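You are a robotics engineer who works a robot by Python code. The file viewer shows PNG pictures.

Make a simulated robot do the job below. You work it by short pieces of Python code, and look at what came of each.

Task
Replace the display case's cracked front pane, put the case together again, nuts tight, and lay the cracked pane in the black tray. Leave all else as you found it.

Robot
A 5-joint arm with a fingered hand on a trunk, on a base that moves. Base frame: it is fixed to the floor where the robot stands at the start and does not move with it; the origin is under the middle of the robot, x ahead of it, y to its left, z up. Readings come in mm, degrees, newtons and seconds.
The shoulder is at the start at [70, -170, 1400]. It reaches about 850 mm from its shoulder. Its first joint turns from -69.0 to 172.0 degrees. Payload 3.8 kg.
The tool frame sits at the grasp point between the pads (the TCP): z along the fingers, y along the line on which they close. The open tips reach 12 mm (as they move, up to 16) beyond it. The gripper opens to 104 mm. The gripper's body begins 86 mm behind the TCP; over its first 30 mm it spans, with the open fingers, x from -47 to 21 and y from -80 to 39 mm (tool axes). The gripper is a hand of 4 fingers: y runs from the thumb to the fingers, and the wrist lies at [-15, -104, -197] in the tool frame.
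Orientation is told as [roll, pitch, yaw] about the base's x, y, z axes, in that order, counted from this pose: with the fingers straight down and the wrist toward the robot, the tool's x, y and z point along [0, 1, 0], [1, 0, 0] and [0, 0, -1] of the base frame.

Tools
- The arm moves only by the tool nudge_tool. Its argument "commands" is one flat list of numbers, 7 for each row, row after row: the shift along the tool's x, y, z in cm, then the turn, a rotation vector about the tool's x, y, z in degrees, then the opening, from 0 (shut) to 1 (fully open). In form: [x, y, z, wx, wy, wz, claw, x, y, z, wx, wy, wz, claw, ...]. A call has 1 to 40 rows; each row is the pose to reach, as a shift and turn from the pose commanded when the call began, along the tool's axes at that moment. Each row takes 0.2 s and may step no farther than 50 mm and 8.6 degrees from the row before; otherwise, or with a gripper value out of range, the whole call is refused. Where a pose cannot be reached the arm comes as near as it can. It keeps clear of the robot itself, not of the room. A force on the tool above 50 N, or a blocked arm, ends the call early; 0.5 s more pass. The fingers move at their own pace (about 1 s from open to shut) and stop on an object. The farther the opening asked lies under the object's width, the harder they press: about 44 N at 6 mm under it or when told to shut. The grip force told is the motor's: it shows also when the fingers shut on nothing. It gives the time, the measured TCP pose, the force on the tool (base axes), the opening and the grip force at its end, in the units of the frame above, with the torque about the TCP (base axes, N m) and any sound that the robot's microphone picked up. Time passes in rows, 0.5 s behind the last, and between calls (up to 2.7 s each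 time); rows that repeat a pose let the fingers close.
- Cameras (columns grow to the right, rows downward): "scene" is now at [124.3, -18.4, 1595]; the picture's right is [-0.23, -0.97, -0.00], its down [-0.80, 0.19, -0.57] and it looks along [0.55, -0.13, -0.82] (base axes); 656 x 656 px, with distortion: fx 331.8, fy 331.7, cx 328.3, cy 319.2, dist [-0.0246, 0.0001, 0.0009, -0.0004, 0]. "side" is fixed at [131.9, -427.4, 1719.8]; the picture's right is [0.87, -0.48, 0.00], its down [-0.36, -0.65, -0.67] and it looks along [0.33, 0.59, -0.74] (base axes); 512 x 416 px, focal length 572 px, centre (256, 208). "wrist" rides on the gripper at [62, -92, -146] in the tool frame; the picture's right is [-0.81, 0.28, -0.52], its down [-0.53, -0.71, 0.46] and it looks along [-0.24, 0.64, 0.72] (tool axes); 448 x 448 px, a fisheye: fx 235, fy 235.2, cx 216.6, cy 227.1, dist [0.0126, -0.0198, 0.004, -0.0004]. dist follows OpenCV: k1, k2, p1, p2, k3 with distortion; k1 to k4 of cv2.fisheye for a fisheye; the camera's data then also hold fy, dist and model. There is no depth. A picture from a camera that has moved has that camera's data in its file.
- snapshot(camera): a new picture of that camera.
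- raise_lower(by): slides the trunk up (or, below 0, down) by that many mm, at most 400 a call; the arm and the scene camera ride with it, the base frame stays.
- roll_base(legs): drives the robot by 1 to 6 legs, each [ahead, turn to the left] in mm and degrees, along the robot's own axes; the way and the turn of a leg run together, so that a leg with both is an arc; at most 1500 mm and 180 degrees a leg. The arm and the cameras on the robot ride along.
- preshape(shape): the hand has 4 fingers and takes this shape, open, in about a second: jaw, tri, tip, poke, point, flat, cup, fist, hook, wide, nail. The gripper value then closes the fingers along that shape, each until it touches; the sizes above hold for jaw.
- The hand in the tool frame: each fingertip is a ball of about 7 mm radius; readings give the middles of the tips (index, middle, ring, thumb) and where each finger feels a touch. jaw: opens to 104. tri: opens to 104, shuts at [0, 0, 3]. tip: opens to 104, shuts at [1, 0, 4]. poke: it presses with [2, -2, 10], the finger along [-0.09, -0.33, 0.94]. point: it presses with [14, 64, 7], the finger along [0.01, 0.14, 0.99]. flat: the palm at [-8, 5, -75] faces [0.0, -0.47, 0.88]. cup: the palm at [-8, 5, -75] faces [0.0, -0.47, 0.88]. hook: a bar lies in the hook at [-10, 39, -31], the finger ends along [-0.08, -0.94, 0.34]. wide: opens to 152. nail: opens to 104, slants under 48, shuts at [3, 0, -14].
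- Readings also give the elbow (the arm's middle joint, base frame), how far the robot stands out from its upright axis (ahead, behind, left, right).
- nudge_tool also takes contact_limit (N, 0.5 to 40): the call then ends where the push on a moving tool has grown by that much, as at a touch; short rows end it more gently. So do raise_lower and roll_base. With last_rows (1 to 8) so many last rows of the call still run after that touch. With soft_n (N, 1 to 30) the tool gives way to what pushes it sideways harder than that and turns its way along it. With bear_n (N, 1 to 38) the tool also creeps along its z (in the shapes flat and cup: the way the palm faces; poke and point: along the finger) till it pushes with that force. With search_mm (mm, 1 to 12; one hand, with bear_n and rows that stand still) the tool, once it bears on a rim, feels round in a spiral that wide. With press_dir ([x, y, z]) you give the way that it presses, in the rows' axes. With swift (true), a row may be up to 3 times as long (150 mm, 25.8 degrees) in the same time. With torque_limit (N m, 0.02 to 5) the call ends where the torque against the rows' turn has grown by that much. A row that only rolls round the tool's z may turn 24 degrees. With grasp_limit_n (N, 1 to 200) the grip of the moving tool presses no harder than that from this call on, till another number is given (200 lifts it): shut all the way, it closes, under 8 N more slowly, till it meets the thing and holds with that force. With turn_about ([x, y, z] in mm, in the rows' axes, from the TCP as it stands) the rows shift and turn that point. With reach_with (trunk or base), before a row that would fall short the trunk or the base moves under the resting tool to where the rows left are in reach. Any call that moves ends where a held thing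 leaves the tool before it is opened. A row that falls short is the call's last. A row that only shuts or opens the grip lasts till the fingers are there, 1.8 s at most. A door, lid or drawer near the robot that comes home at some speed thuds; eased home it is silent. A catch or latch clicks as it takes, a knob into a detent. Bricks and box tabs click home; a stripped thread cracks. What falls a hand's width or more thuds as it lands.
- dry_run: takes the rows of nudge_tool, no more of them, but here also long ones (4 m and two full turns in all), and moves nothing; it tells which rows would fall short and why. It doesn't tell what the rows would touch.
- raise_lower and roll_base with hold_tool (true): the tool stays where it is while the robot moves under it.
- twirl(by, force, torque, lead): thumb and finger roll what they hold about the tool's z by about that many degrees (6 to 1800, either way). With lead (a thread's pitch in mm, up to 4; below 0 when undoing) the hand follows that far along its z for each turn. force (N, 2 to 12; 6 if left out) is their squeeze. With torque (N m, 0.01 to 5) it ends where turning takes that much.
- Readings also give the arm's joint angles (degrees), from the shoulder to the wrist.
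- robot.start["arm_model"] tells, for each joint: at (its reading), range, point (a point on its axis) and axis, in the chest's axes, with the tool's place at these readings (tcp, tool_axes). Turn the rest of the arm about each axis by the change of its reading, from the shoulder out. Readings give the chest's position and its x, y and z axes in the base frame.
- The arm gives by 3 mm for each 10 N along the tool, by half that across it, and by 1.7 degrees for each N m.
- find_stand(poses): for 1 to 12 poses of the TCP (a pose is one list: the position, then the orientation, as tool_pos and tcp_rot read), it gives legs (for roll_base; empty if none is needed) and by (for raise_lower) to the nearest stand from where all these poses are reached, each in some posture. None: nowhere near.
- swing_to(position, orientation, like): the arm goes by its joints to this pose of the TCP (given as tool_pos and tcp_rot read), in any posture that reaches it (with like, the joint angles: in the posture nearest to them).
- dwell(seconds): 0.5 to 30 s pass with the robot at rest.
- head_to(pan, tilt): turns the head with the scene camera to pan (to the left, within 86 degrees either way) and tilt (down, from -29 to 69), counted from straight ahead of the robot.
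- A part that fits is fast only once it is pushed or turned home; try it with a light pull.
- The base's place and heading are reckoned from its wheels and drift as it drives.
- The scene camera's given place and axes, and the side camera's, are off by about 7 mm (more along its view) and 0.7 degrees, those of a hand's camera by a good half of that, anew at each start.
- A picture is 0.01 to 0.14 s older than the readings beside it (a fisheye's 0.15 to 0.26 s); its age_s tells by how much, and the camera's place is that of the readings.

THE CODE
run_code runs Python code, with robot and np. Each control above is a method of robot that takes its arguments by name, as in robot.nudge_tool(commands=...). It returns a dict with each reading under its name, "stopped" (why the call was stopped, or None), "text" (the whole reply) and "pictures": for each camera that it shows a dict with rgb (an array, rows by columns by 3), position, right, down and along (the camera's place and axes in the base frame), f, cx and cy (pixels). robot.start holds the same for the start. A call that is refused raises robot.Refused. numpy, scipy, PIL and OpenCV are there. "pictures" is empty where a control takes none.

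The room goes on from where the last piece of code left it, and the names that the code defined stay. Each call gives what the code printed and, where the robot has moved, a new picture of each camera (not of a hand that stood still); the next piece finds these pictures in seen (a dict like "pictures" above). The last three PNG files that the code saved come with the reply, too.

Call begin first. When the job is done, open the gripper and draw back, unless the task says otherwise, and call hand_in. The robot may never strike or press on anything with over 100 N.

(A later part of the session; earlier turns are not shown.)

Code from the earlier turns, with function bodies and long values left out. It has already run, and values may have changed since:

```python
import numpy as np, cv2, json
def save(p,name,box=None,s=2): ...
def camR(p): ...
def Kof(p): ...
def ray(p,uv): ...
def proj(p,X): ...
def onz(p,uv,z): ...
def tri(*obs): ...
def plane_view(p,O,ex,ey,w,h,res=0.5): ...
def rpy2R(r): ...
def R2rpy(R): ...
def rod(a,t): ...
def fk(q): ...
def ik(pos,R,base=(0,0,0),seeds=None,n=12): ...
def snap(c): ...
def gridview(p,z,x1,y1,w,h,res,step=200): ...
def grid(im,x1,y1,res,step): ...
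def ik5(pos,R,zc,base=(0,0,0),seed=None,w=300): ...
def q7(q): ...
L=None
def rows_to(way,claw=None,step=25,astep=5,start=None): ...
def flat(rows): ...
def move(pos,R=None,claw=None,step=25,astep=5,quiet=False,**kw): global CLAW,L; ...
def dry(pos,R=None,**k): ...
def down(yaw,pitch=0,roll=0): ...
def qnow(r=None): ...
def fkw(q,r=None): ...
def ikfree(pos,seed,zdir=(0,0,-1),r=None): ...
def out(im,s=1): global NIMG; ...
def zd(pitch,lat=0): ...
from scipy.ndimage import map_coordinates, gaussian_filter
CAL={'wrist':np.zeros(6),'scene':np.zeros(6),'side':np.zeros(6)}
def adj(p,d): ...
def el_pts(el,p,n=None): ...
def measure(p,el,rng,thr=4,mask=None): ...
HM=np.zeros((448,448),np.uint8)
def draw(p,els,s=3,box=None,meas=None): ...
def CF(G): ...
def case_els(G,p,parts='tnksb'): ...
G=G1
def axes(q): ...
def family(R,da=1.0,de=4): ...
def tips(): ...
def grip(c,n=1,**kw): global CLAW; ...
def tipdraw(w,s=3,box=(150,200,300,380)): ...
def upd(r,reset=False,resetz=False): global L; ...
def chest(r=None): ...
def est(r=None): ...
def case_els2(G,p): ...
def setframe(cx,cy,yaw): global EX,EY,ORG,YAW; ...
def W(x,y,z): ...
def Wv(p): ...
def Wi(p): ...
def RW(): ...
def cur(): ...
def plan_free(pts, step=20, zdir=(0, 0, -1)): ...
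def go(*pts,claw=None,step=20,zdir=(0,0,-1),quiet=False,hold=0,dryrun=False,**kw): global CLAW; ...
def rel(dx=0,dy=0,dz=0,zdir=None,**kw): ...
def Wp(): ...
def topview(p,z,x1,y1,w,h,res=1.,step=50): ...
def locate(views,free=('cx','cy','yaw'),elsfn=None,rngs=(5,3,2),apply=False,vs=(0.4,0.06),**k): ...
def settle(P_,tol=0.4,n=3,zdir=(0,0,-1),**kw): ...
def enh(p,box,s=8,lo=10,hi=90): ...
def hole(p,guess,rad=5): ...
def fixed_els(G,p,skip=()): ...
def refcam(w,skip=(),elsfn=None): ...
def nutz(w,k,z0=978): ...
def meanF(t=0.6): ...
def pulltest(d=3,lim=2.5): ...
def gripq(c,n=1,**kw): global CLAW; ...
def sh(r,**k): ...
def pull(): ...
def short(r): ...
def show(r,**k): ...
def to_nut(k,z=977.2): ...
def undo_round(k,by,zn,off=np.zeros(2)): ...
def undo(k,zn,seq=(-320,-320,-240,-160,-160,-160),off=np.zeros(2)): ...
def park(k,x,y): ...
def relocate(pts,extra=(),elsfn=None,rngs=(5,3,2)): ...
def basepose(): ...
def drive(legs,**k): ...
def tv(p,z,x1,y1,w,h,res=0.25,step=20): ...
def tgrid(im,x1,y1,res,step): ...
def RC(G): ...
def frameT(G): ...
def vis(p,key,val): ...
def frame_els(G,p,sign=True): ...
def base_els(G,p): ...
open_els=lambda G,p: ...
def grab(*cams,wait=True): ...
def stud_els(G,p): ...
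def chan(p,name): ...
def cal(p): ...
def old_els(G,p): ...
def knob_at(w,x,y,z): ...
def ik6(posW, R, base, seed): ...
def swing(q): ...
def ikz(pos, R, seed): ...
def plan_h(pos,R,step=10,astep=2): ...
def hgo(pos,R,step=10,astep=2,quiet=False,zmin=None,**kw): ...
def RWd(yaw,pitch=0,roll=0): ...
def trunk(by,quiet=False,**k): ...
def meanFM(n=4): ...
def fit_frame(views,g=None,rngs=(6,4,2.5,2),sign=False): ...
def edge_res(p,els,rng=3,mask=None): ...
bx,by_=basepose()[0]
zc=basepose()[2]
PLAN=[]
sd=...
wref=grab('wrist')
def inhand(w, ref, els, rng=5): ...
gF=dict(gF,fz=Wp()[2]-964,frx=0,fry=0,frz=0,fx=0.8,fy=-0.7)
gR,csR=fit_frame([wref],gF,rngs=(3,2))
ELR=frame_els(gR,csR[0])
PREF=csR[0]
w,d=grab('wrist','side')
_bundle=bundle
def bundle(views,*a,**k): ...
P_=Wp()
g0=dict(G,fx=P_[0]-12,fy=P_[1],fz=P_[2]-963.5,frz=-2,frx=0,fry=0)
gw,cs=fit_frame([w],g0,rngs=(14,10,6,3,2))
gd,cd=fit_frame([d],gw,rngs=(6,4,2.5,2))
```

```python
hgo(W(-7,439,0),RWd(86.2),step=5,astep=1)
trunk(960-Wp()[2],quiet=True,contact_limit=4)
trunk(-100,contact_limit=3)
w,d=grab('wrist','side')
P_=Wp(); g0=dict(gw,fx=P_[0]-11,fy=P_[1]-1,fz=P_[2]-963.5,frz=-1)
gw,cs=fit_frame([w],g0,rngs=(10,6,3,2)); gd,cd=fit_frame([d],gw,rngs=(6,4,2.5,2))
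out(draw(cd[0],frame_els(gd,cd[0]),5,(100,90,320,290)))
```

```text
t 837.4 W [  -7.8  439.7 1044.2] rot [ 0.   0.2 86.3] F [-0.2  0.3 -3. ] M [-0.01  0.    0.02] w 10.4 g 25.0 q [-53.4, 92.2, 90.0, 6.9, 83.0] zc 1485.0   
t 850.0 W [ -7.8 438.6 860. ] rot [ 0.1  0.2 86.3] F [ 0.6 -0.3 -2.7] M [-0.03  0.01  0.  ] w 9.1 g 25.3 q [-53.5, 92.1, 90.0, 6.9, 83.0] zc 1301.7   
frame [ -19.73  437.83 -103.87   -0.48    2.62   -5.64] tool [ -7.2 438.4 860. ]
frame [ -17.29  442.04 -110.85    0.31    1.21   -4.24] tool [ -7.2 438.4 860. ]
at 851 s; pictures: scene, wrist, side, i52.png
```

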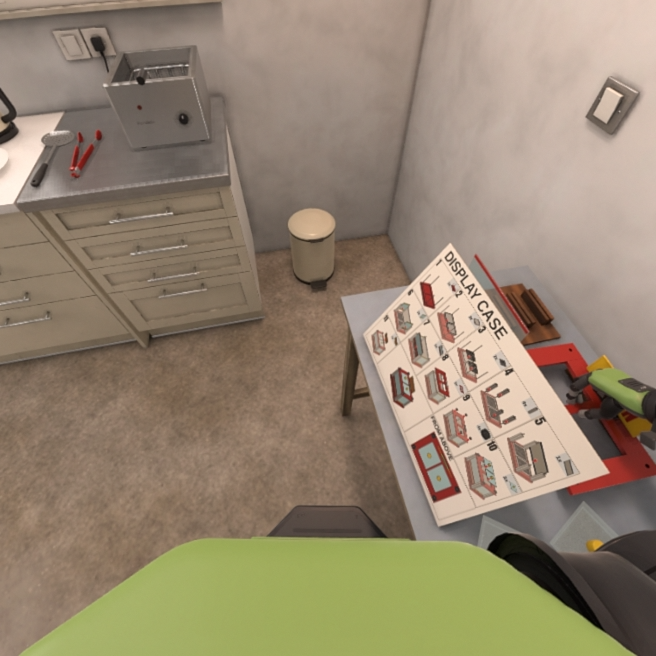

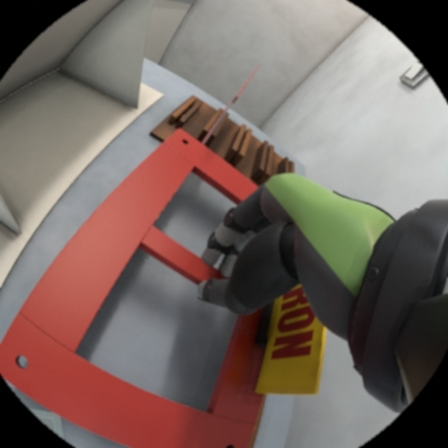

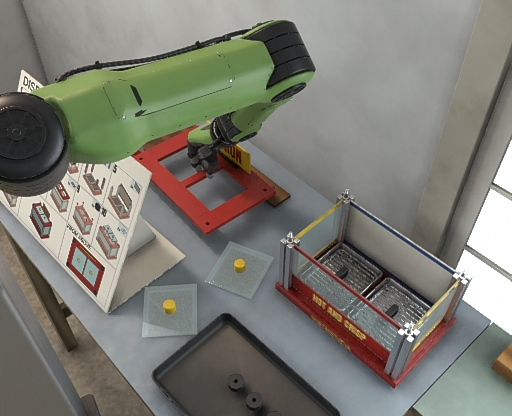

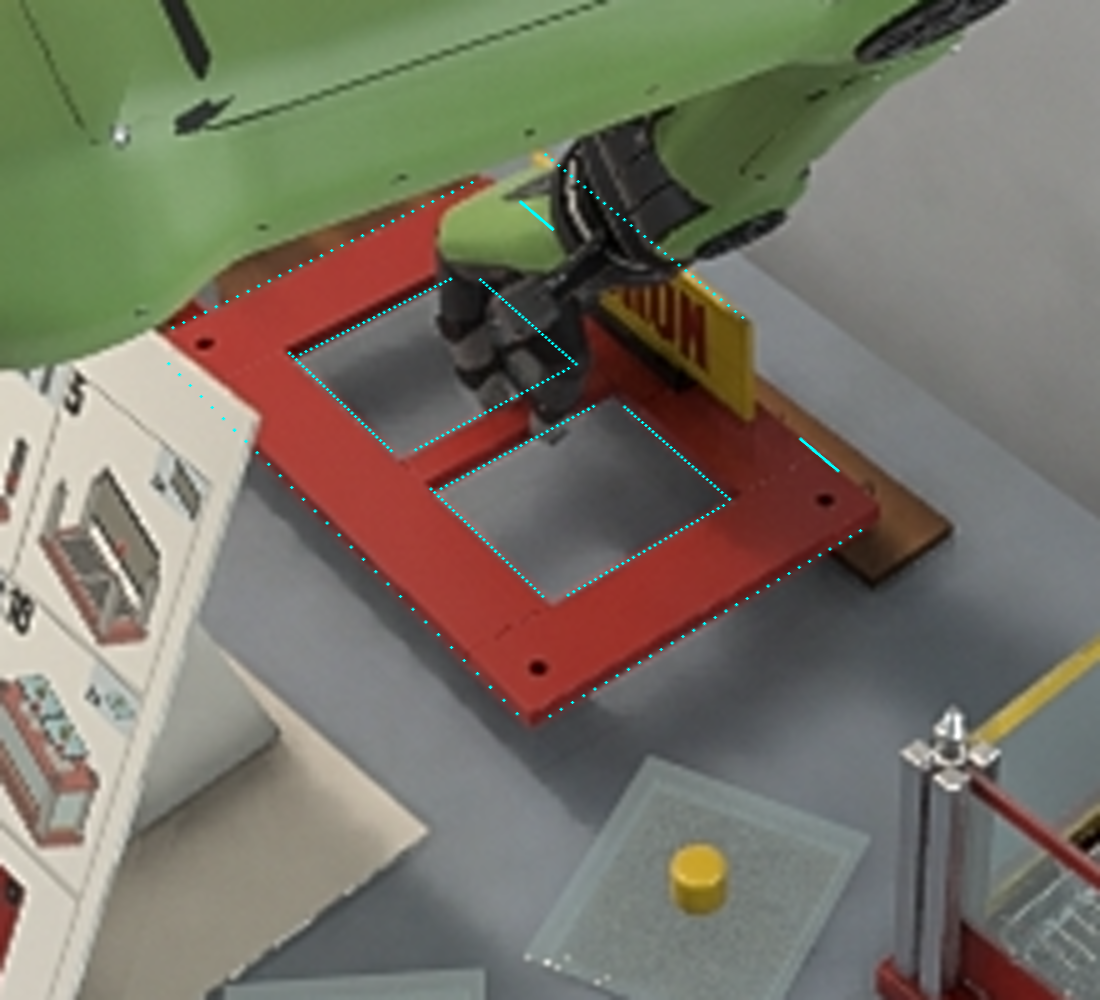

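```python
def blob(p,guess,rad=9,name='nred'):
    g=gaussian_filter(chan(p,name),0.5); u,v=guess; H,Wd=g.shape
    for it in range(5):
        y,x=np.mgrid[max(0,int(v)-rad-2):min(H,int(v)+rad+4),max(0,int(u)-rad-2):min(Wd,int(u)+rad+4)]; sub=g[y,x]; m=np.hypot(x-u,y-v)<rad+1
        thr=(sub[m].max()+np.percentile(sub[m],25))/2; wt=np.clip((sub-thr)/(sub[m].max()-thr)*2+0.5,0,1)*m
        u,v=(wt*x).sum()/wt.sum(),(wt*y).sum()/wt.sum()
    return np.array([u,v])
u=(22,361); u2=(184,141)
for i in range(14):
    upd(robot.dwell(seconds=0.5)); p=snap('wrist'); u=blob(p,u,10); u2=blob(p,u2,4); print(L['time_s'],u,u2,L['moment'],L['grasp_force'])
```

```text
851.0 [ 26.2  370.41] [180.99 140.13] [0.0, 0.04, -0.02] 25.1
851.5 [ 26.16 370.3 ] [181.04 140.15] [0.0, -0.03, 0.0] 25.4
852.1 [ 26.16 370.28] [181.07 140.15] [-0.03, 0.03, 0.0] 24.9
852.6 [ 26.15 370.29] [181.04 140.15] [0.01, 0.03, -0.04] 24.6
853.1 [ 26.15 370.28] [181.03 140.19] [0.01, 0.02, 0.0] 24.8
853.6 [ 26.16 370.29] [181.06 140.19] [-0.01, 0.0, 0.0] 25.3
854.1 [ 26.15 370.28] [181.04 140.11] [0.01, 0.0, -0.02] 24.9
854.6 [ 26.14 370.28] [181.05 140.17] [-0.01, 0.0, -0.01] 25.2
855.1 [ 26.15 370.3 ] [181.01 140.16] [-0.03, 0.04, 0.04] 25.3
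855.6 [ 26.13 370.29] [181.05 140.18] [-0.01, 0.03, -0.03] 25.3
856.1 [ 26.14 370.3 ] [181.03 140.14] [0.02, -0.02, 0.02] 25.6
856.6 [ 26.15 370.29] [181.05 140.12] [0.02, 0.02, 0.0] 24.5
857.2 [ 26.14 370.29] [181.01 140.12] [0.0, -0.01, 0.06] 25.0
857.7 [ 27.92 373.88] [179.64 140.35] [-0.02, 0.0, 0.01] 25.3
at 858 s; pictures: scene, wrist, side
```

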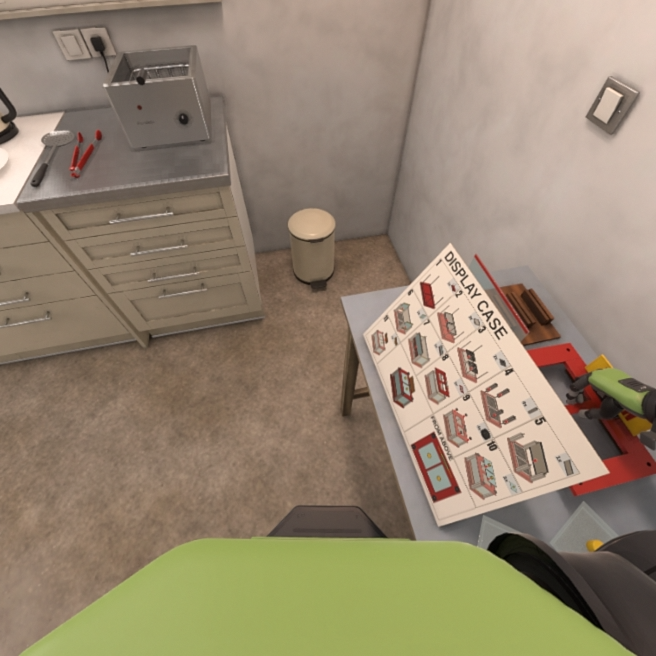

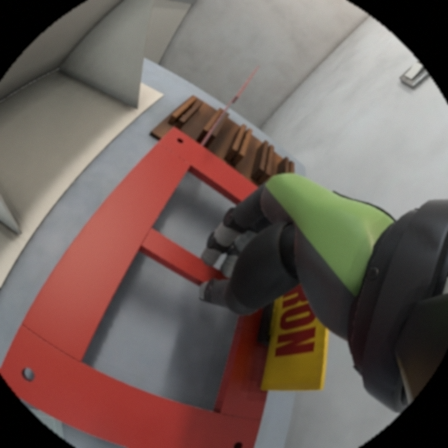

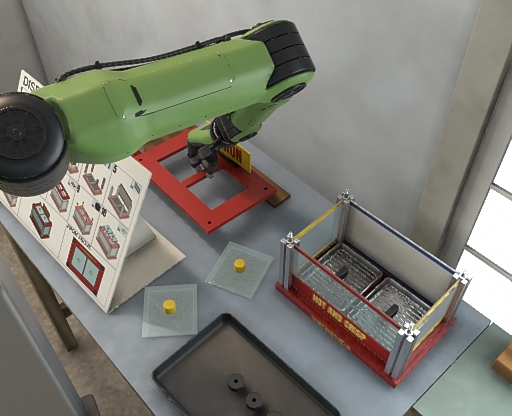

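```python
hgo(W(-7,438,0),RWd(88.3,pitch=-1.5),step=5,astep=1)
trunk(828-Wp()[2],contact_limit=2.5)
w,d=grab('wrist','side')
P_=Wp(); g0=dict(gw,fx=P_[0]-11,fy=P_[1]-1,fz=P_[2]-963.5,frz=-1.7,fry=0)
gw,cs=fit_frame([w],g0,rngs=(10,6,3,2)); gd,cd=fit_frame([d],gw,rngs=(6,4,2.5,2))
out(draw(cd[0],[],5,(100,90,320,290)))
def watch(n=16,dt=0.5,u=(26,370)):
    o=[]
    for i in range(n):
        upd(robot.dwell(seconds=dt)); p=snap('wrist'); u=blob(p,u,12); o.append((*u.round(1).tolist(),L['grasp_force']))
    print(o); return u
u=watch(20,1.0)
```

```text
t 858.7 W [ -7.6 439.5 859.3] rot [-1.4 -0.4 88.2] F [-0.9 -0.9 -3. ] M [-0.04 -0.01 -0.02] w 9.0 g 24.9 q [-53.0, 91.5, 90.2, 6.7, 80.0] zc 1300.0   
t 861.1 W [ -8.2 438.9 827.7] rot [-1.5 -0.4 88.2] F [-0.5 -0.8 -3. ] M [0.   0.   0.02] w 9.7 g 25.8 q [-52.9, 91.3, 90.3, 6.5, 79.9] zc 1269.0   
frame [ -19.15  437.61 -137.2    -0.59    1.12   -3.19] tool [ -8.3 438.4 827.4]
frame [ -19.17  439.34 -137.96    1.16    0.5    -2.59] tool [ -8.3 438.4 827.4]
[(24.3, 365.2, 24.9), (3.2, 361.4, 24.9), (3.1, 361.4, 24.9), (2.2, 359.2, 25.6), (2.3, 358.5, 25.0), (2.2, 357.4, 24.6), (2.1, 356.8, 24.8), (2.6, 356.9, 24.9), (2.2, 357.8, 25.6), (2.2, 356.4, 24.7), (2.2, 356.6, 25.6), (2.0, 358.2, 25.2), (1.9, 357.9, 24.8), (2.6, 357.4, 25.1), (2.4, 356.4, 25.2), (2.6, 355.5, 24.8), (2.4, 357.6, 25.2), (1.8, 357.9, 24.7), (2.2, 356.2, 25.3), (2.6, 356.7, 24.3)]
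at 883 s; pictures: scene, wrist, side, i53.png
```

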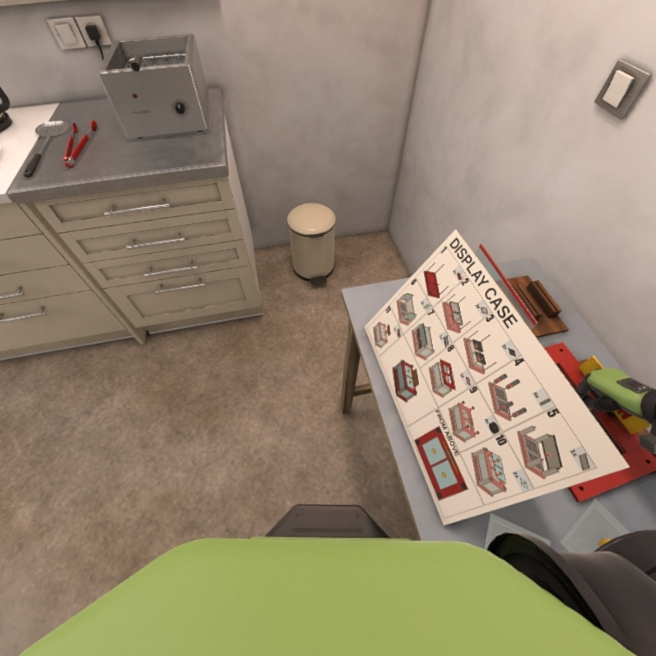

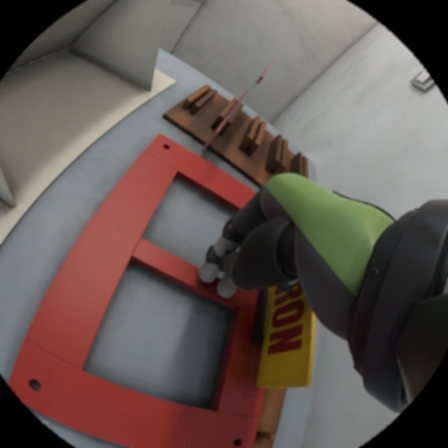

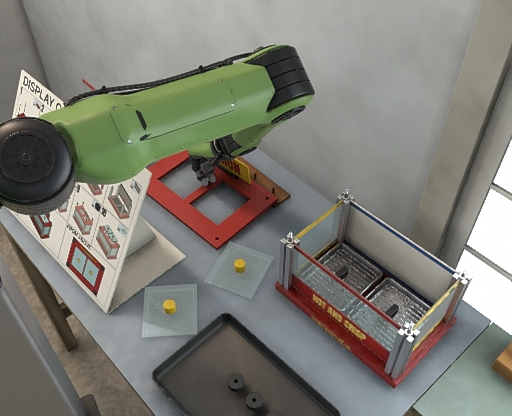

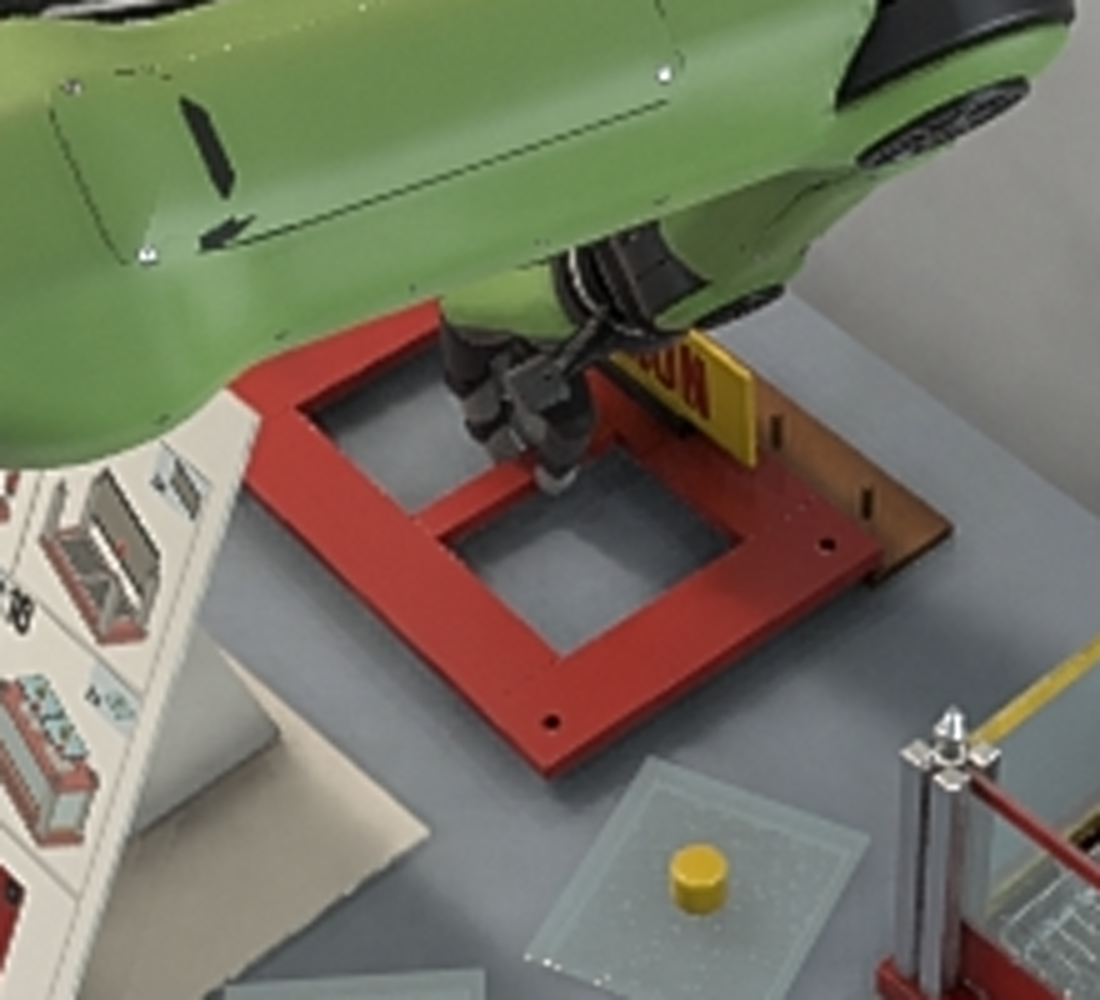

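```python
print(L['text'])
grip(0.42,n=2)
w,d=grab('wrist','side')
g0=dict(gw,fz=-145.5,fry=-1.5)
gw,cs=fit_frame([w],g0,rngs=(12,8,5,3,2)); gd,cd=fit_frame([d],gw,rngs=(6,4,2.5,2))
out(draw(cs[0],frame_els(gw,cs[0]),2.2)); out(draw(cd[0],frame_els(gd,cd[0]),5,(100,90,320,290)))
```

```text
time_s: 883.0
tool_pos: [467.7, 411.0, 827.3]
tcp_rot: [-1.5, -0.4, 103.4]
contact_force: [1.6, 0.1, -0.3]
mean force: [-0.22, 0.02, -0.14]
moment: [0.02, 0.02, -0.02]
width: 0.0
grasp_force: 24.3
shape: tri
fingertips: [[6.7, -1.1, 2.5], [-9.9, -8.3, -3.0], [-25.1, -3.9, -66.0], [-0.4, 15.7, -6.6]]
joint angles: [-52.9, 91.5, 0.0, 90.3, 0.0, 6.6, 80.0]
elbow: [475.0, 138.9, 1249.6]
trunk travel left (down, up): [-721.0, 219.0]
robot x, y, heading: [-33.9, 41.9, 90.1]
stands out: [412.0, 272.0, 309.0, 589.0]
chest position: [-33.5, 41.7, 1268.6]
chest axes: [[-0.002, 1.0, 0.0], [-1.0, -0.002, 0.0003], [0.0003, 0.0, 1.0]]
head pan, tilt: [0.1, 55.0]
t 885.1 W [ -8.3 440.2 827.9] rot [-1.5 -0.4 88.2] F [ 0.4 -0.6  0. ] M [-0.01  0.    0.02] w 40.7 g 0.1 q [-52.9, 91.5, 90.3, 6.6, 80.0] zc 1268.6   {'mean force': [-0.09, 0.06, -0.11]}
frame [ -21.95  435.61 -145.96   -0.16   -1.43    2.13] tool [ -8.3 440.2 827.9]
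frame [ -16.82  442.52 -156.11    0.87   -2.1     2.42] tool [ -8.3 440.2 827.9]
at 886 s; pictures: scene, wrist, side, i54.png, i55.png
```

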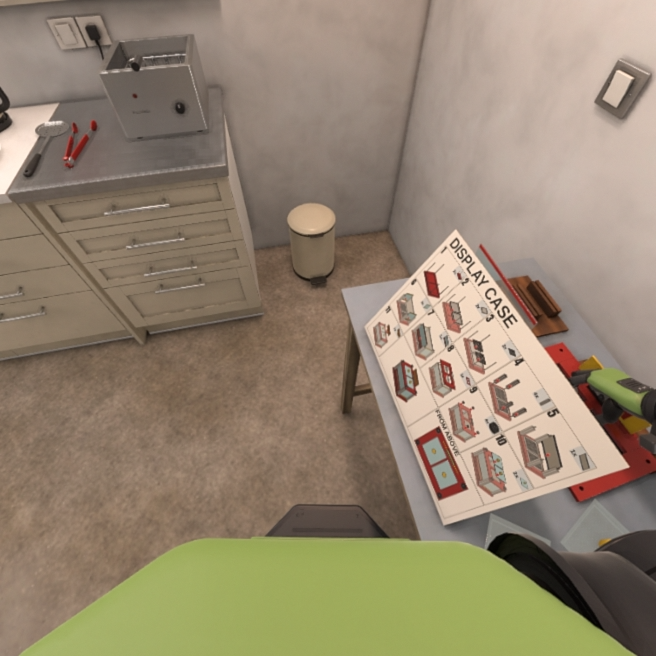

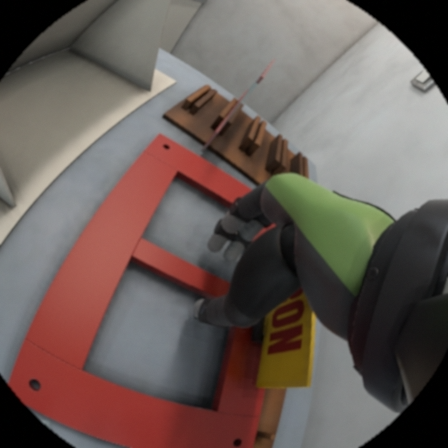

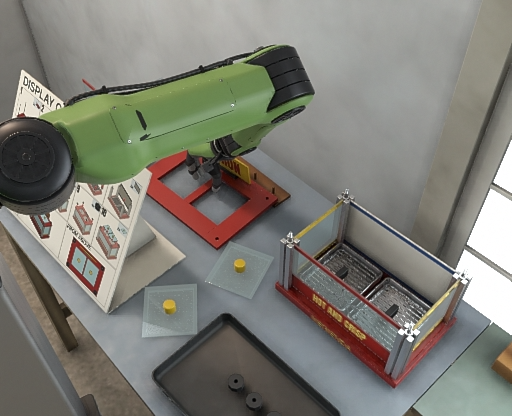

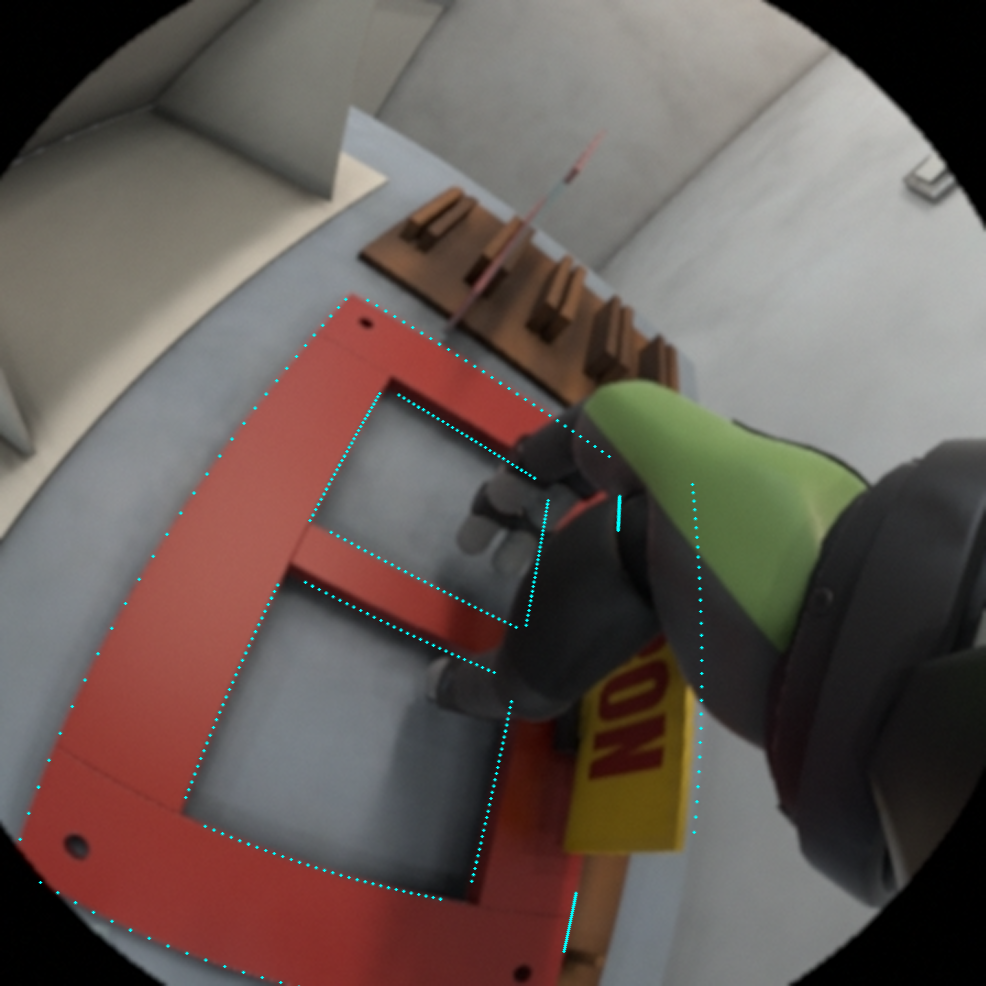

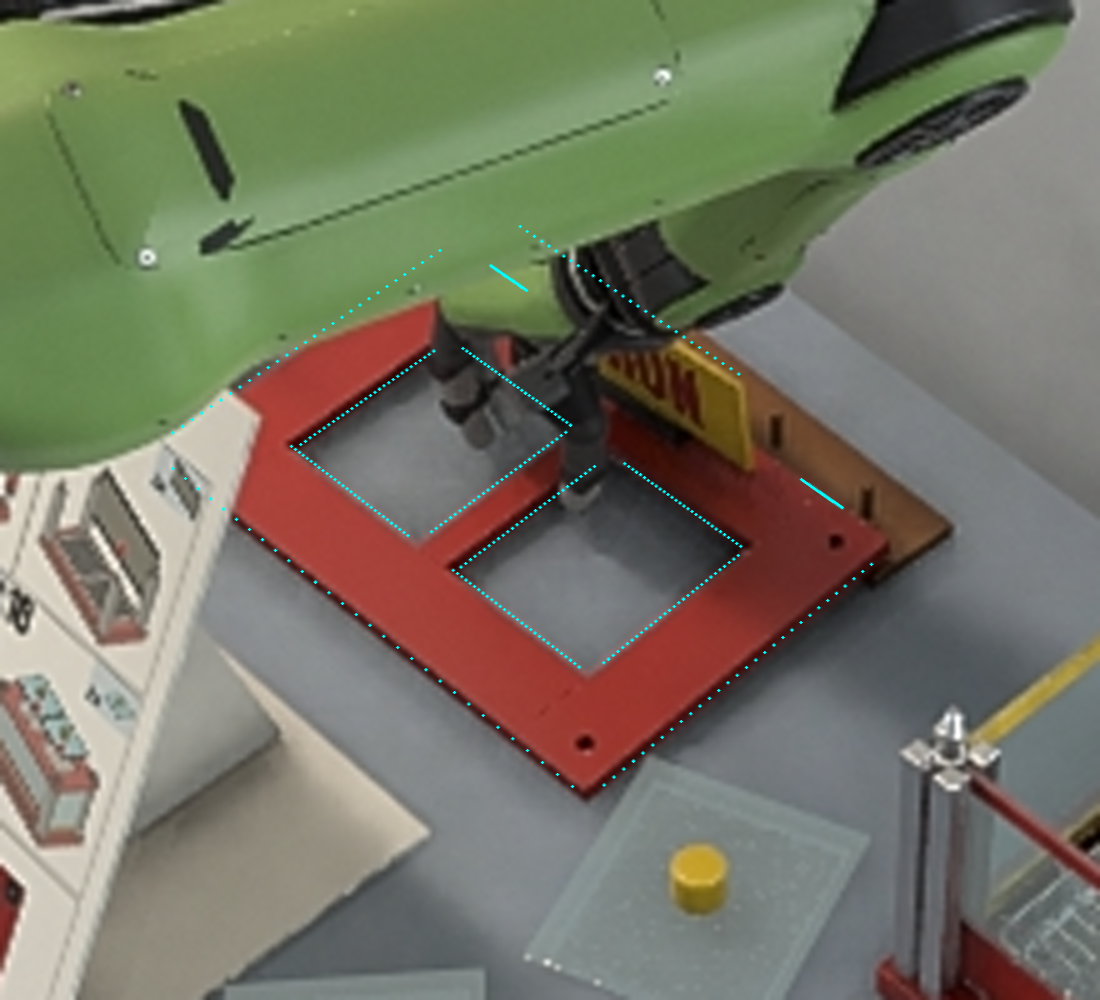

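```python
trunk(15,quiet=True)
hgo(W(-12,436.3,0),RWd(92.2,pitch=-1.8),step=4,astep=1)
trunk(816-Wp()[2],contact_limit=2); print(L.get('touch'))
w=grab('wrist'); gP,cs=fit_frame([w],gw,rngs=(5,3,2))
def watch(n=16,dt=0.5,u=(26,370),u2=(180,140)):
    o=[]
    for i in range(n):
        upd(robot.dwell(seconds=dt)); p=snap('wrist'); u=blob(p,u,10); u2=blob(p,u2,5)
        row=(L['time_s'],*u.round(1).tolist(),*u2.round(1).tolist(),L['grasp_force'],L['width'],L['mean force'][2])
        if not o or np.abs(np.array(row[1:5])-o[-1][1:5]).max()>0.35 or i==n-1: print(row,L['fingertips'][:2],L['fingertips'][3]); o.append(row)
        if L['width']<3: print('LOST'); break
    return u,u2
def holes_uv(g,p):
    o,R=frameT(g); return [proj(p,o+R@np.array([x,y,0])) for x,y in ((-75,-125),(-75,125),(75,-125))]
print(holes_uv(gP,cs[0]))
```

```text
t 888.3 W [-11.7 435.9 841.6] rot [-1.8  0.1 92.4] F [0.2 0.5 0.4] M [0.   0.   0.02] w 40.7 g 0.1 q [-53.6, 91.9, 89.6, 9.5, 76.8] zc 1284.3   
t 890.7 W [-11.3 436.3 816.2] rot [-1.8 -0.  92.4] F [ 0.3 -0.3  0.5] M [-0.02  0.01 -0.02] w 40.7 g 0.1 q [-53.6, 92.0, 89.5, 9.6, 76.9] zc 1257.4   
None
frame [ -21.91  435.28 -146.68   -0.31   -1.12    2.15] tool [-11.2 436.3 816.1]
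[array([ 27.62, 369.75]), array([183.89, 140.2 ]), array([239.47, 446.21])]
at 891 s; pictures: scene, wrist, side
```

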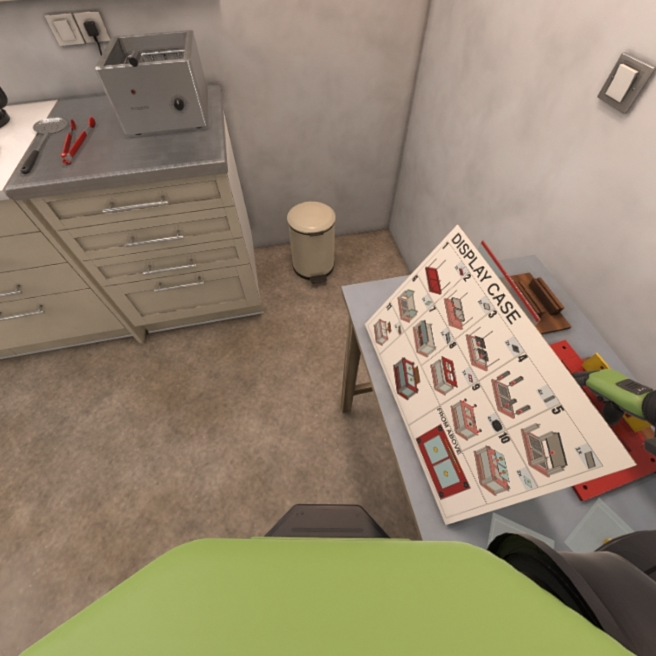

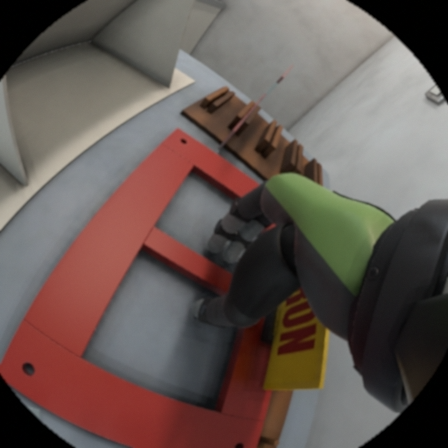

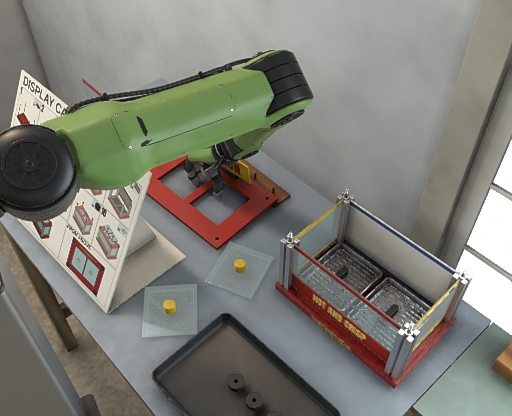

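```python
trunk(-5,contact_limit=2); print(L.get('touch'),L['fingertips'])
trunk(0.5,quiet=True)
w=grab('wrist'); gP,cs=fit_frame([w],gP,rngs=(5,3,2))
grip(0,n=4,grasp_limit_n=12); print(L.get('touch'),L['fingertips'])
trunk(5,contact_limit=8)
w=grab('wrist'); gq,cs=fit_frame([w],dict(gP,fz=gP['fz']+4),rngs=(5,3,2))
hu=holes_uv(gq,cs[0]); u,u2=watch(30,2.0,hu[0],hu[1])
```

```text
t 892.4 W [-11.6 437.3 812.6] rot [-1.7 -0.1 92.5] F [-0.2  0.9  2.2] M [-0.06  0.02  0.02] w 41.2 g 0.1 q [-53.6, 92.2, 89.6, 9.6, 77.1] zc 1254.0 STOP: the force on the tool changed by as much as was asked; the c 
[None, None, None, [2.7, -34.4, 11.2]] [[8.6, 28.4, 3.4], [-9.1, 29.0, 3.4], [-25.3, -6.3, -55.8], [0.8, -30.6, 2.9]]
frame [ -21.76  435.56 -145.96   -0.23   -1.04    2.06] tool [-11.3 436.9 813.3]
t 896.0 W [-11.3 437.  813.2] rot [-1.8 -0.1 92.5] F [-0.3  0.7 -0.4] M [0.02 0.03 0.  ] w 15.1 g 11.6 q [-53.6, 92.0, 89.6, 9.5, 76.9] zc 1255.7   {'mean force': [-0.12, 0.15, 0.03]}
[[9.2, 7.6, 3.8], [-8.6, 7.7, 2.8], None, [-0.1, -10.3, 1.8]] [[9.0, 13.8, 4.6], [-9.0, 13.6, 2.4], [-24.7, -5.2, -62.6], [0.1, -16.4, 2.0]]
t 896.8 W [-11.2 436.5 817.5] rot [-1.8 -0.  92.5] F [ 0.1  1.  -2.3] M [-0.01 -0.04 -0.02] w 15.1 g 12.1 q [-53.6, 92.0, 89.5, 9.6, 76.9] zc 1258.5   
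frame [ -21.88  433.75 -142.     -0.62   -0.55    3.31] tool [-11.7 437.  817.6]
(899.3, 28.7, 376.3, 181.7, 139.6, 11.9, 15.1, -2.67) [[9.2, 11.8, 3.9], [-9.0, 13.6, 2.4]] [0.1, -16.4, 2.0]
(901.3, 24.1, 368.2, 185.0, 140.7, 12.2, 15.2, -2.64) [[8.8, 13.4, 3.8], [-9.0, 13.6, 2.4]] [1.2, -16.1, 1.5]
(903.3, 26.5, 373.1, 182.8, 140.2, 12.3, 15.2, -2.53) [[9.6, 11.2, 3.7], [-9.0, 13.6, 2.4]] [0.0, -15.7, 1.9]
(913.3, 28.4, 377.2, 187.6, 131.0, 11.9, 13.5, -2.53) [[9.6, 11.2, 3.7], [-9.0, 11.8, 3.6]] [0.4, -16.7, 3.7]
(915.3, 28.4, 377.2, 185.2, 128.3, 11.6, 13.5, -2.43) [[9.6, 11.2, 3.7], [-9.0, 11.8, 3.6]] [0.4, -16.7, 3.7]
(917.3, 24.9, 367.8, 185.7, 125.0, 11.8, 12.7, -2.63) [[7.5, 11.7, 4.2], [-9.2, 11.7, 3.2]] [1.6, -15.8, 3.4]
(919.3, 25.8, 370.0, 181.0, 123.3, 11.9, 13.4, -2.56) [[7.5, 11.7, 4.2], [-9.2, 11.7, 3.2]] [-1.1, -17.0, 3.3]
(921.3, 31.8, 380.4, 172.2, 117.3, 12.0, 12.7, -2.59) [[7.5, 11.7, 4.2], [-9.2, 11.7, 3.2]] [-1.1, -17.0, 3.3]
(923.3, 27.0, 373.2, 171.2, 122.1, 11.8, 13.7, -2.51) [[7.5, 11.7, 4.2], [-9.2, 11.7, 3.2]] [-1.4, -15.8, 3.1]
(925.3, 29.2, 377.4, 165.2, 115.3, 11.7, 13.5, -2.42) [[7.5, 11.7, 4.2], [-9.2, 11.7, 3.2]] [-1.4, -15.8, 3.1]
(927.3, 28.9, 376.9, 167.2, 109.0, 11.8, 13.5, -2.47) [[7.5, 11.7, 4.2], [-9.2, 11.7, 3.2]] [-1.4, -15.8, 3.1]
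(929.3, 28.6, 378.7, 167.6, 108.5, 12.1, 13.3, -2.86) [[7.5, 11.7, 4.2], [-8.5, 12.4, 3.5]] [-1.1, -16.1, 3.5]
(931.3, 28.6, 378.6, 172.3, 105.3, 12.0, 13.3, -2.74) [[7.5, 11.7, 4.2], [-8.5, 12.4, 3.5]] [-1.1, -16.1, 3.5]
(933.3, 30.5, 379.8, 168.6, 109.1, 12.1, 14.6, -2.63) [[9.2, 11.2, 2.9], [-10.0, 11.7, 2.9]] [-0.2, -16.2, 2.6]
(935.3, 29.5, 381.2, 164.7, 108.0, 12.2, 14.6, -2.59) [[9.2, 11.2, 2.9], [-9.2, 11.4, 4.5]] [-0.2, -16.2, 2.6]
(937.3, 22.7, 367.2, 166.9, 105.3, 12.1, 13.8, -2.47) [[8.5, 12.1, 2.7], [-10.1, 10.7, 3.4]] [1.1, -16.5, 2.6]
(939.3, 25.0, 371.7, 166.0, 108.1, 12.3, 14.5, -2.55) [[8.5, 12.1, 2.7], [-9.2, 12.6, 2.8]] [0.2, -17.2, 3.0]
(941.3, 30.6, 379.9, 168.8, 108.0, 12.1, 12.9, -2.66) [[9.1, 11.2, 3.9], [-9.2, 12.6, 2.8]] [-1.1, -16.8, 3.1]
(943.3, 30.6, 380.5, 168.2, 108.7, 11.8, 12.8, -2.37) [[9.1, 11.2, 3.9], [-9.2, 12.6, 2.8]] [-1.1, -16.8, 3.1]
(945.3, 28.2, 377.0, 168.6, 112.5, 12.1, 12.6, -2.52) [[9.1, 11.2, 3.9], [-9.2, 12.6, 2.8]] [0.7, -17.0, 2.8]
(947.3, 30.3, 380.7, 165.7, 110.9, 12.2, 12.7, -2.48) [[9.1, 11.2, 3.9], [-9.2, 12.6, 2.8]] [0.7, -17.0, 2.8]
(949.3, 28.0, 377.5, 163.7, 107.5, 12.1, 13.5, -2.56) [[9.4, 11.0, 2.9], [-9.2, 12.6, 2.8]] [0.7, -17.0, 2.8]
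(951.3, 28.1, 377.4, 166.2, 108.9, 11.9, 13.5, -2.43) [[9.4, 11.0, 2.9], [-9.2, 12.6, 2.8]] [0.7, -17.0, 2.8]
(953.3, 28.9, 376.9, 168.8, 110.3, 11.9, 12.4, -2.49) [[7.6, 12.0, 3.9], [-9.2, 12.6, 2.8]] [-0.1, -15.7, 2.5]
(957.3, 31.2, 383.1, 170.2, 107.0, 12.0, 13.1, -2.45) [[9.2, 11.8, 4.1], [-9.3, 11.5, 3.6]] [-0.1, -15.7, 2.5]
at 957 s; pictures: scene, wrist, side
```

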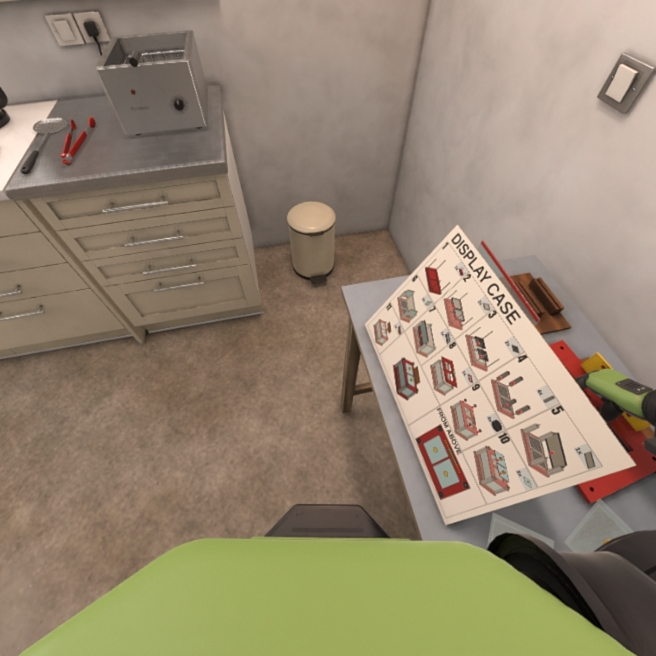

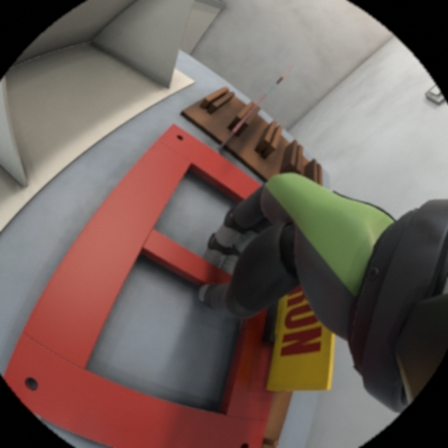

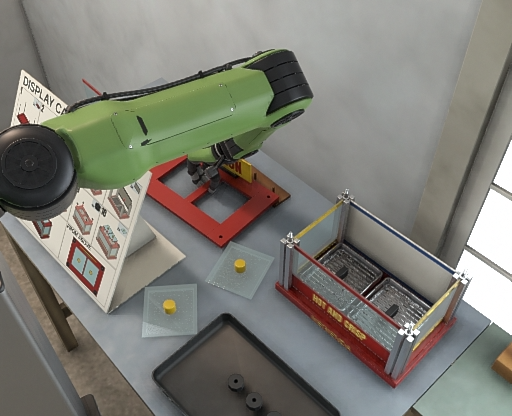

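```python
def watch(n=16,dt=0.5,u=(26,370)):
    o=[]
    for i in range(n):
        upd(robot.dwell(seconds=dt)); p=snap('wrist'); u=blob(p,u,12)
        o.append((round(float(u[1]),1),L['grasp_force'],L['width']))
        if L['width']<3: print('LOST'); break
    print(o); print(L['fingertips'],L.get('touch'),L['mean force'],L['moment']); return u
def setdown_regrip(shape=None,dxg=10):
    global gP
    trunk(-5.5,contact_limit=4,quiet=True); gripq(0.42,n=2); trunk(22,quiet=True)
    if shape: show(robot.preshape(shape=shape),quiet=True); gripq(0.42)
    w=grab('wrist'); gP,cs=fit_frame([w],gP,rngs=(12,8,5,3,2))
    a=np.radians(gP['frz']); hgo(W(gP['fx']+dxg*np.cos(a),gP['fy']+0.8+dxg*np.sin(a),0),RWd(90+gP['frz'],pitch=-1.8),step=4,astep=1,quiet=True)
    trunk(813.6-Wp()[2],contact_limit=2)
setdown_regrip()
grip(0.135,n=4,grasp_limit_n=200); print(L.get('touch'),L['fingertips'])
```

```text
t 958.8 W [-10.8 437.5 813.1] rot [-1.8 -0.1 92.5] F [ 0.6 -0.3  1.2] M [ 0.02  0.   -0.02] w 15.7 g 12.2 q [-53.5, 92.1, 89.5, 9.6, 76.9] zc 1253.9 STOP: the force on the tool changed by as much as was asked; the c 
frame [ -21.04  432.15 -146.77   -0.47   -1.02    4.39] tool [-10.9 436.7 834.5]
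t 964.5 W [-11.3 433.7 813.4] rot [-1.8 -0.1 94.3] F [ 0.1  0.7 -0.5] M [-0.01 -0.01  0.01] w 43.9 g 0.2 q [-53.8, 91.9, 88.8, 11.4, 75.3] zc 1255.1   
t 966.6 W [-12.3 434.  813.2] rot [-1.8 -0.1 94.3] F [-0.6 -0.8  1.6] M [0.02 0.   0.03] w 14.8 g 13.2 q [-53.8, 91.9, 88.9, 11.3, 75.3] zc 1255.1   {'mean force': [-0.25, 0.29, 0.0]}
[[9.5, 8.1, 3.7], [-9.2, 7.9, 4.0], None, [0.2, -10.3, 1.8]] [[8.7, 12.5, 4.2], [-8.9, 13.0, 3.8], [-25.2, -5.4, -65.4], [0.4, -15.2, 2.3]]
at 967 s; pictures: scene, wrist, side
```

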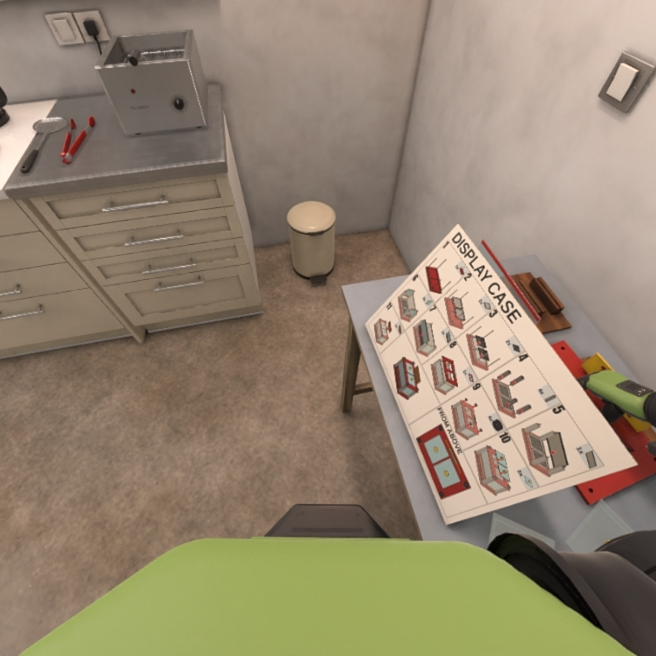

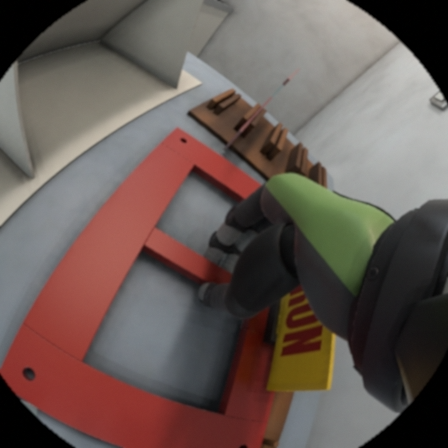

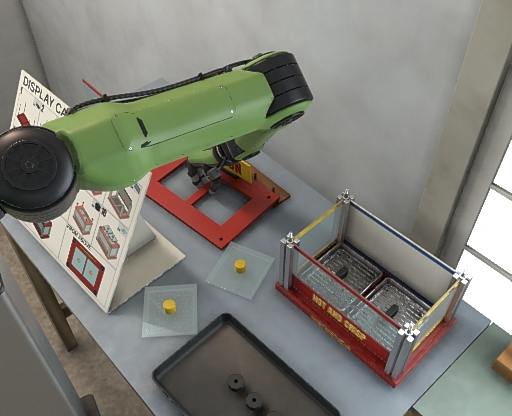

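```python
trunk(5,contact_limit=8,quiet=True)
hgo(W(-10,438,0),RWd(89,pitch=-1.8),step=2,astep=0.7,zmin=812,contact_limit=3)
if abs(Wp()[2]-818)>1.5: trunk(818-Wp()[2],contact_limit=3)
u=watch(30,1.0,(28,374))
```

```text
t 969.8 W [-11.  438.5 817.5] rot [-2.   0.1 89.1] F [ 0.7 -1.2 -0.1] M [0.   0.01 0.  ] w 14.0 g 0.6 q [-53.4, 91.8, 91.0, 5.9, 79.2] zc 1261.0   
[(361.1, 1.2, 14.0), (360.2, 1.0, 14.0), (359.3, 1.0, 14.0), (360.5, 0.9, 14.0), (360.2, 1.0, 14.0), (362.4, 1.1, 14.0), (360.7, 1.1, 14.0), (360.8, 0.1, 14.0), (361.3, 1.0, 14.0), (358.7, 0.4, 14.0), (362.1, 0.9, 14.0), (360.7, 0.6, 14.0), (359.8, 0.7, 14.0), (359.0, 0.5, 14.0), (360.7, 1.0, 14.0), (363.6, 0.7, 14.0), (361.1, 0.8, 14.0), (361.0, 0.7, 14.0), (360.8, 1.2, 14.0), (358.9, 0.8, 14.0), (360.3, 0.8, 14.0), (361.9, 1.4, 14.0), (360.1, 1.5, 14.0), (361.1, 0.7, 14.0), (361.3, 0.5, 14.0), (360.2, 0.2, 14.0), (359.3, 0.7, 14.0), (361.0, 1.3, 14.0), (358.6, 1.1, 14.0), (361.4, 1.0, 14.0)]
[[8.5, 12.4, 4.4], [-9.5, 13.1, 3.5], [-25.7, -6.2, -56.9], [0.2, -18.1, 3.2]] [[7.9, 5.6, 4.1], [-9.7, 7.4, 3.7], None, [0.3, -11.2, 3.4]] [0.17, -0.22, -0.27] [0.01, 0.03, 0.02]
at 1000 s; pictures: scene, wrist, side
```

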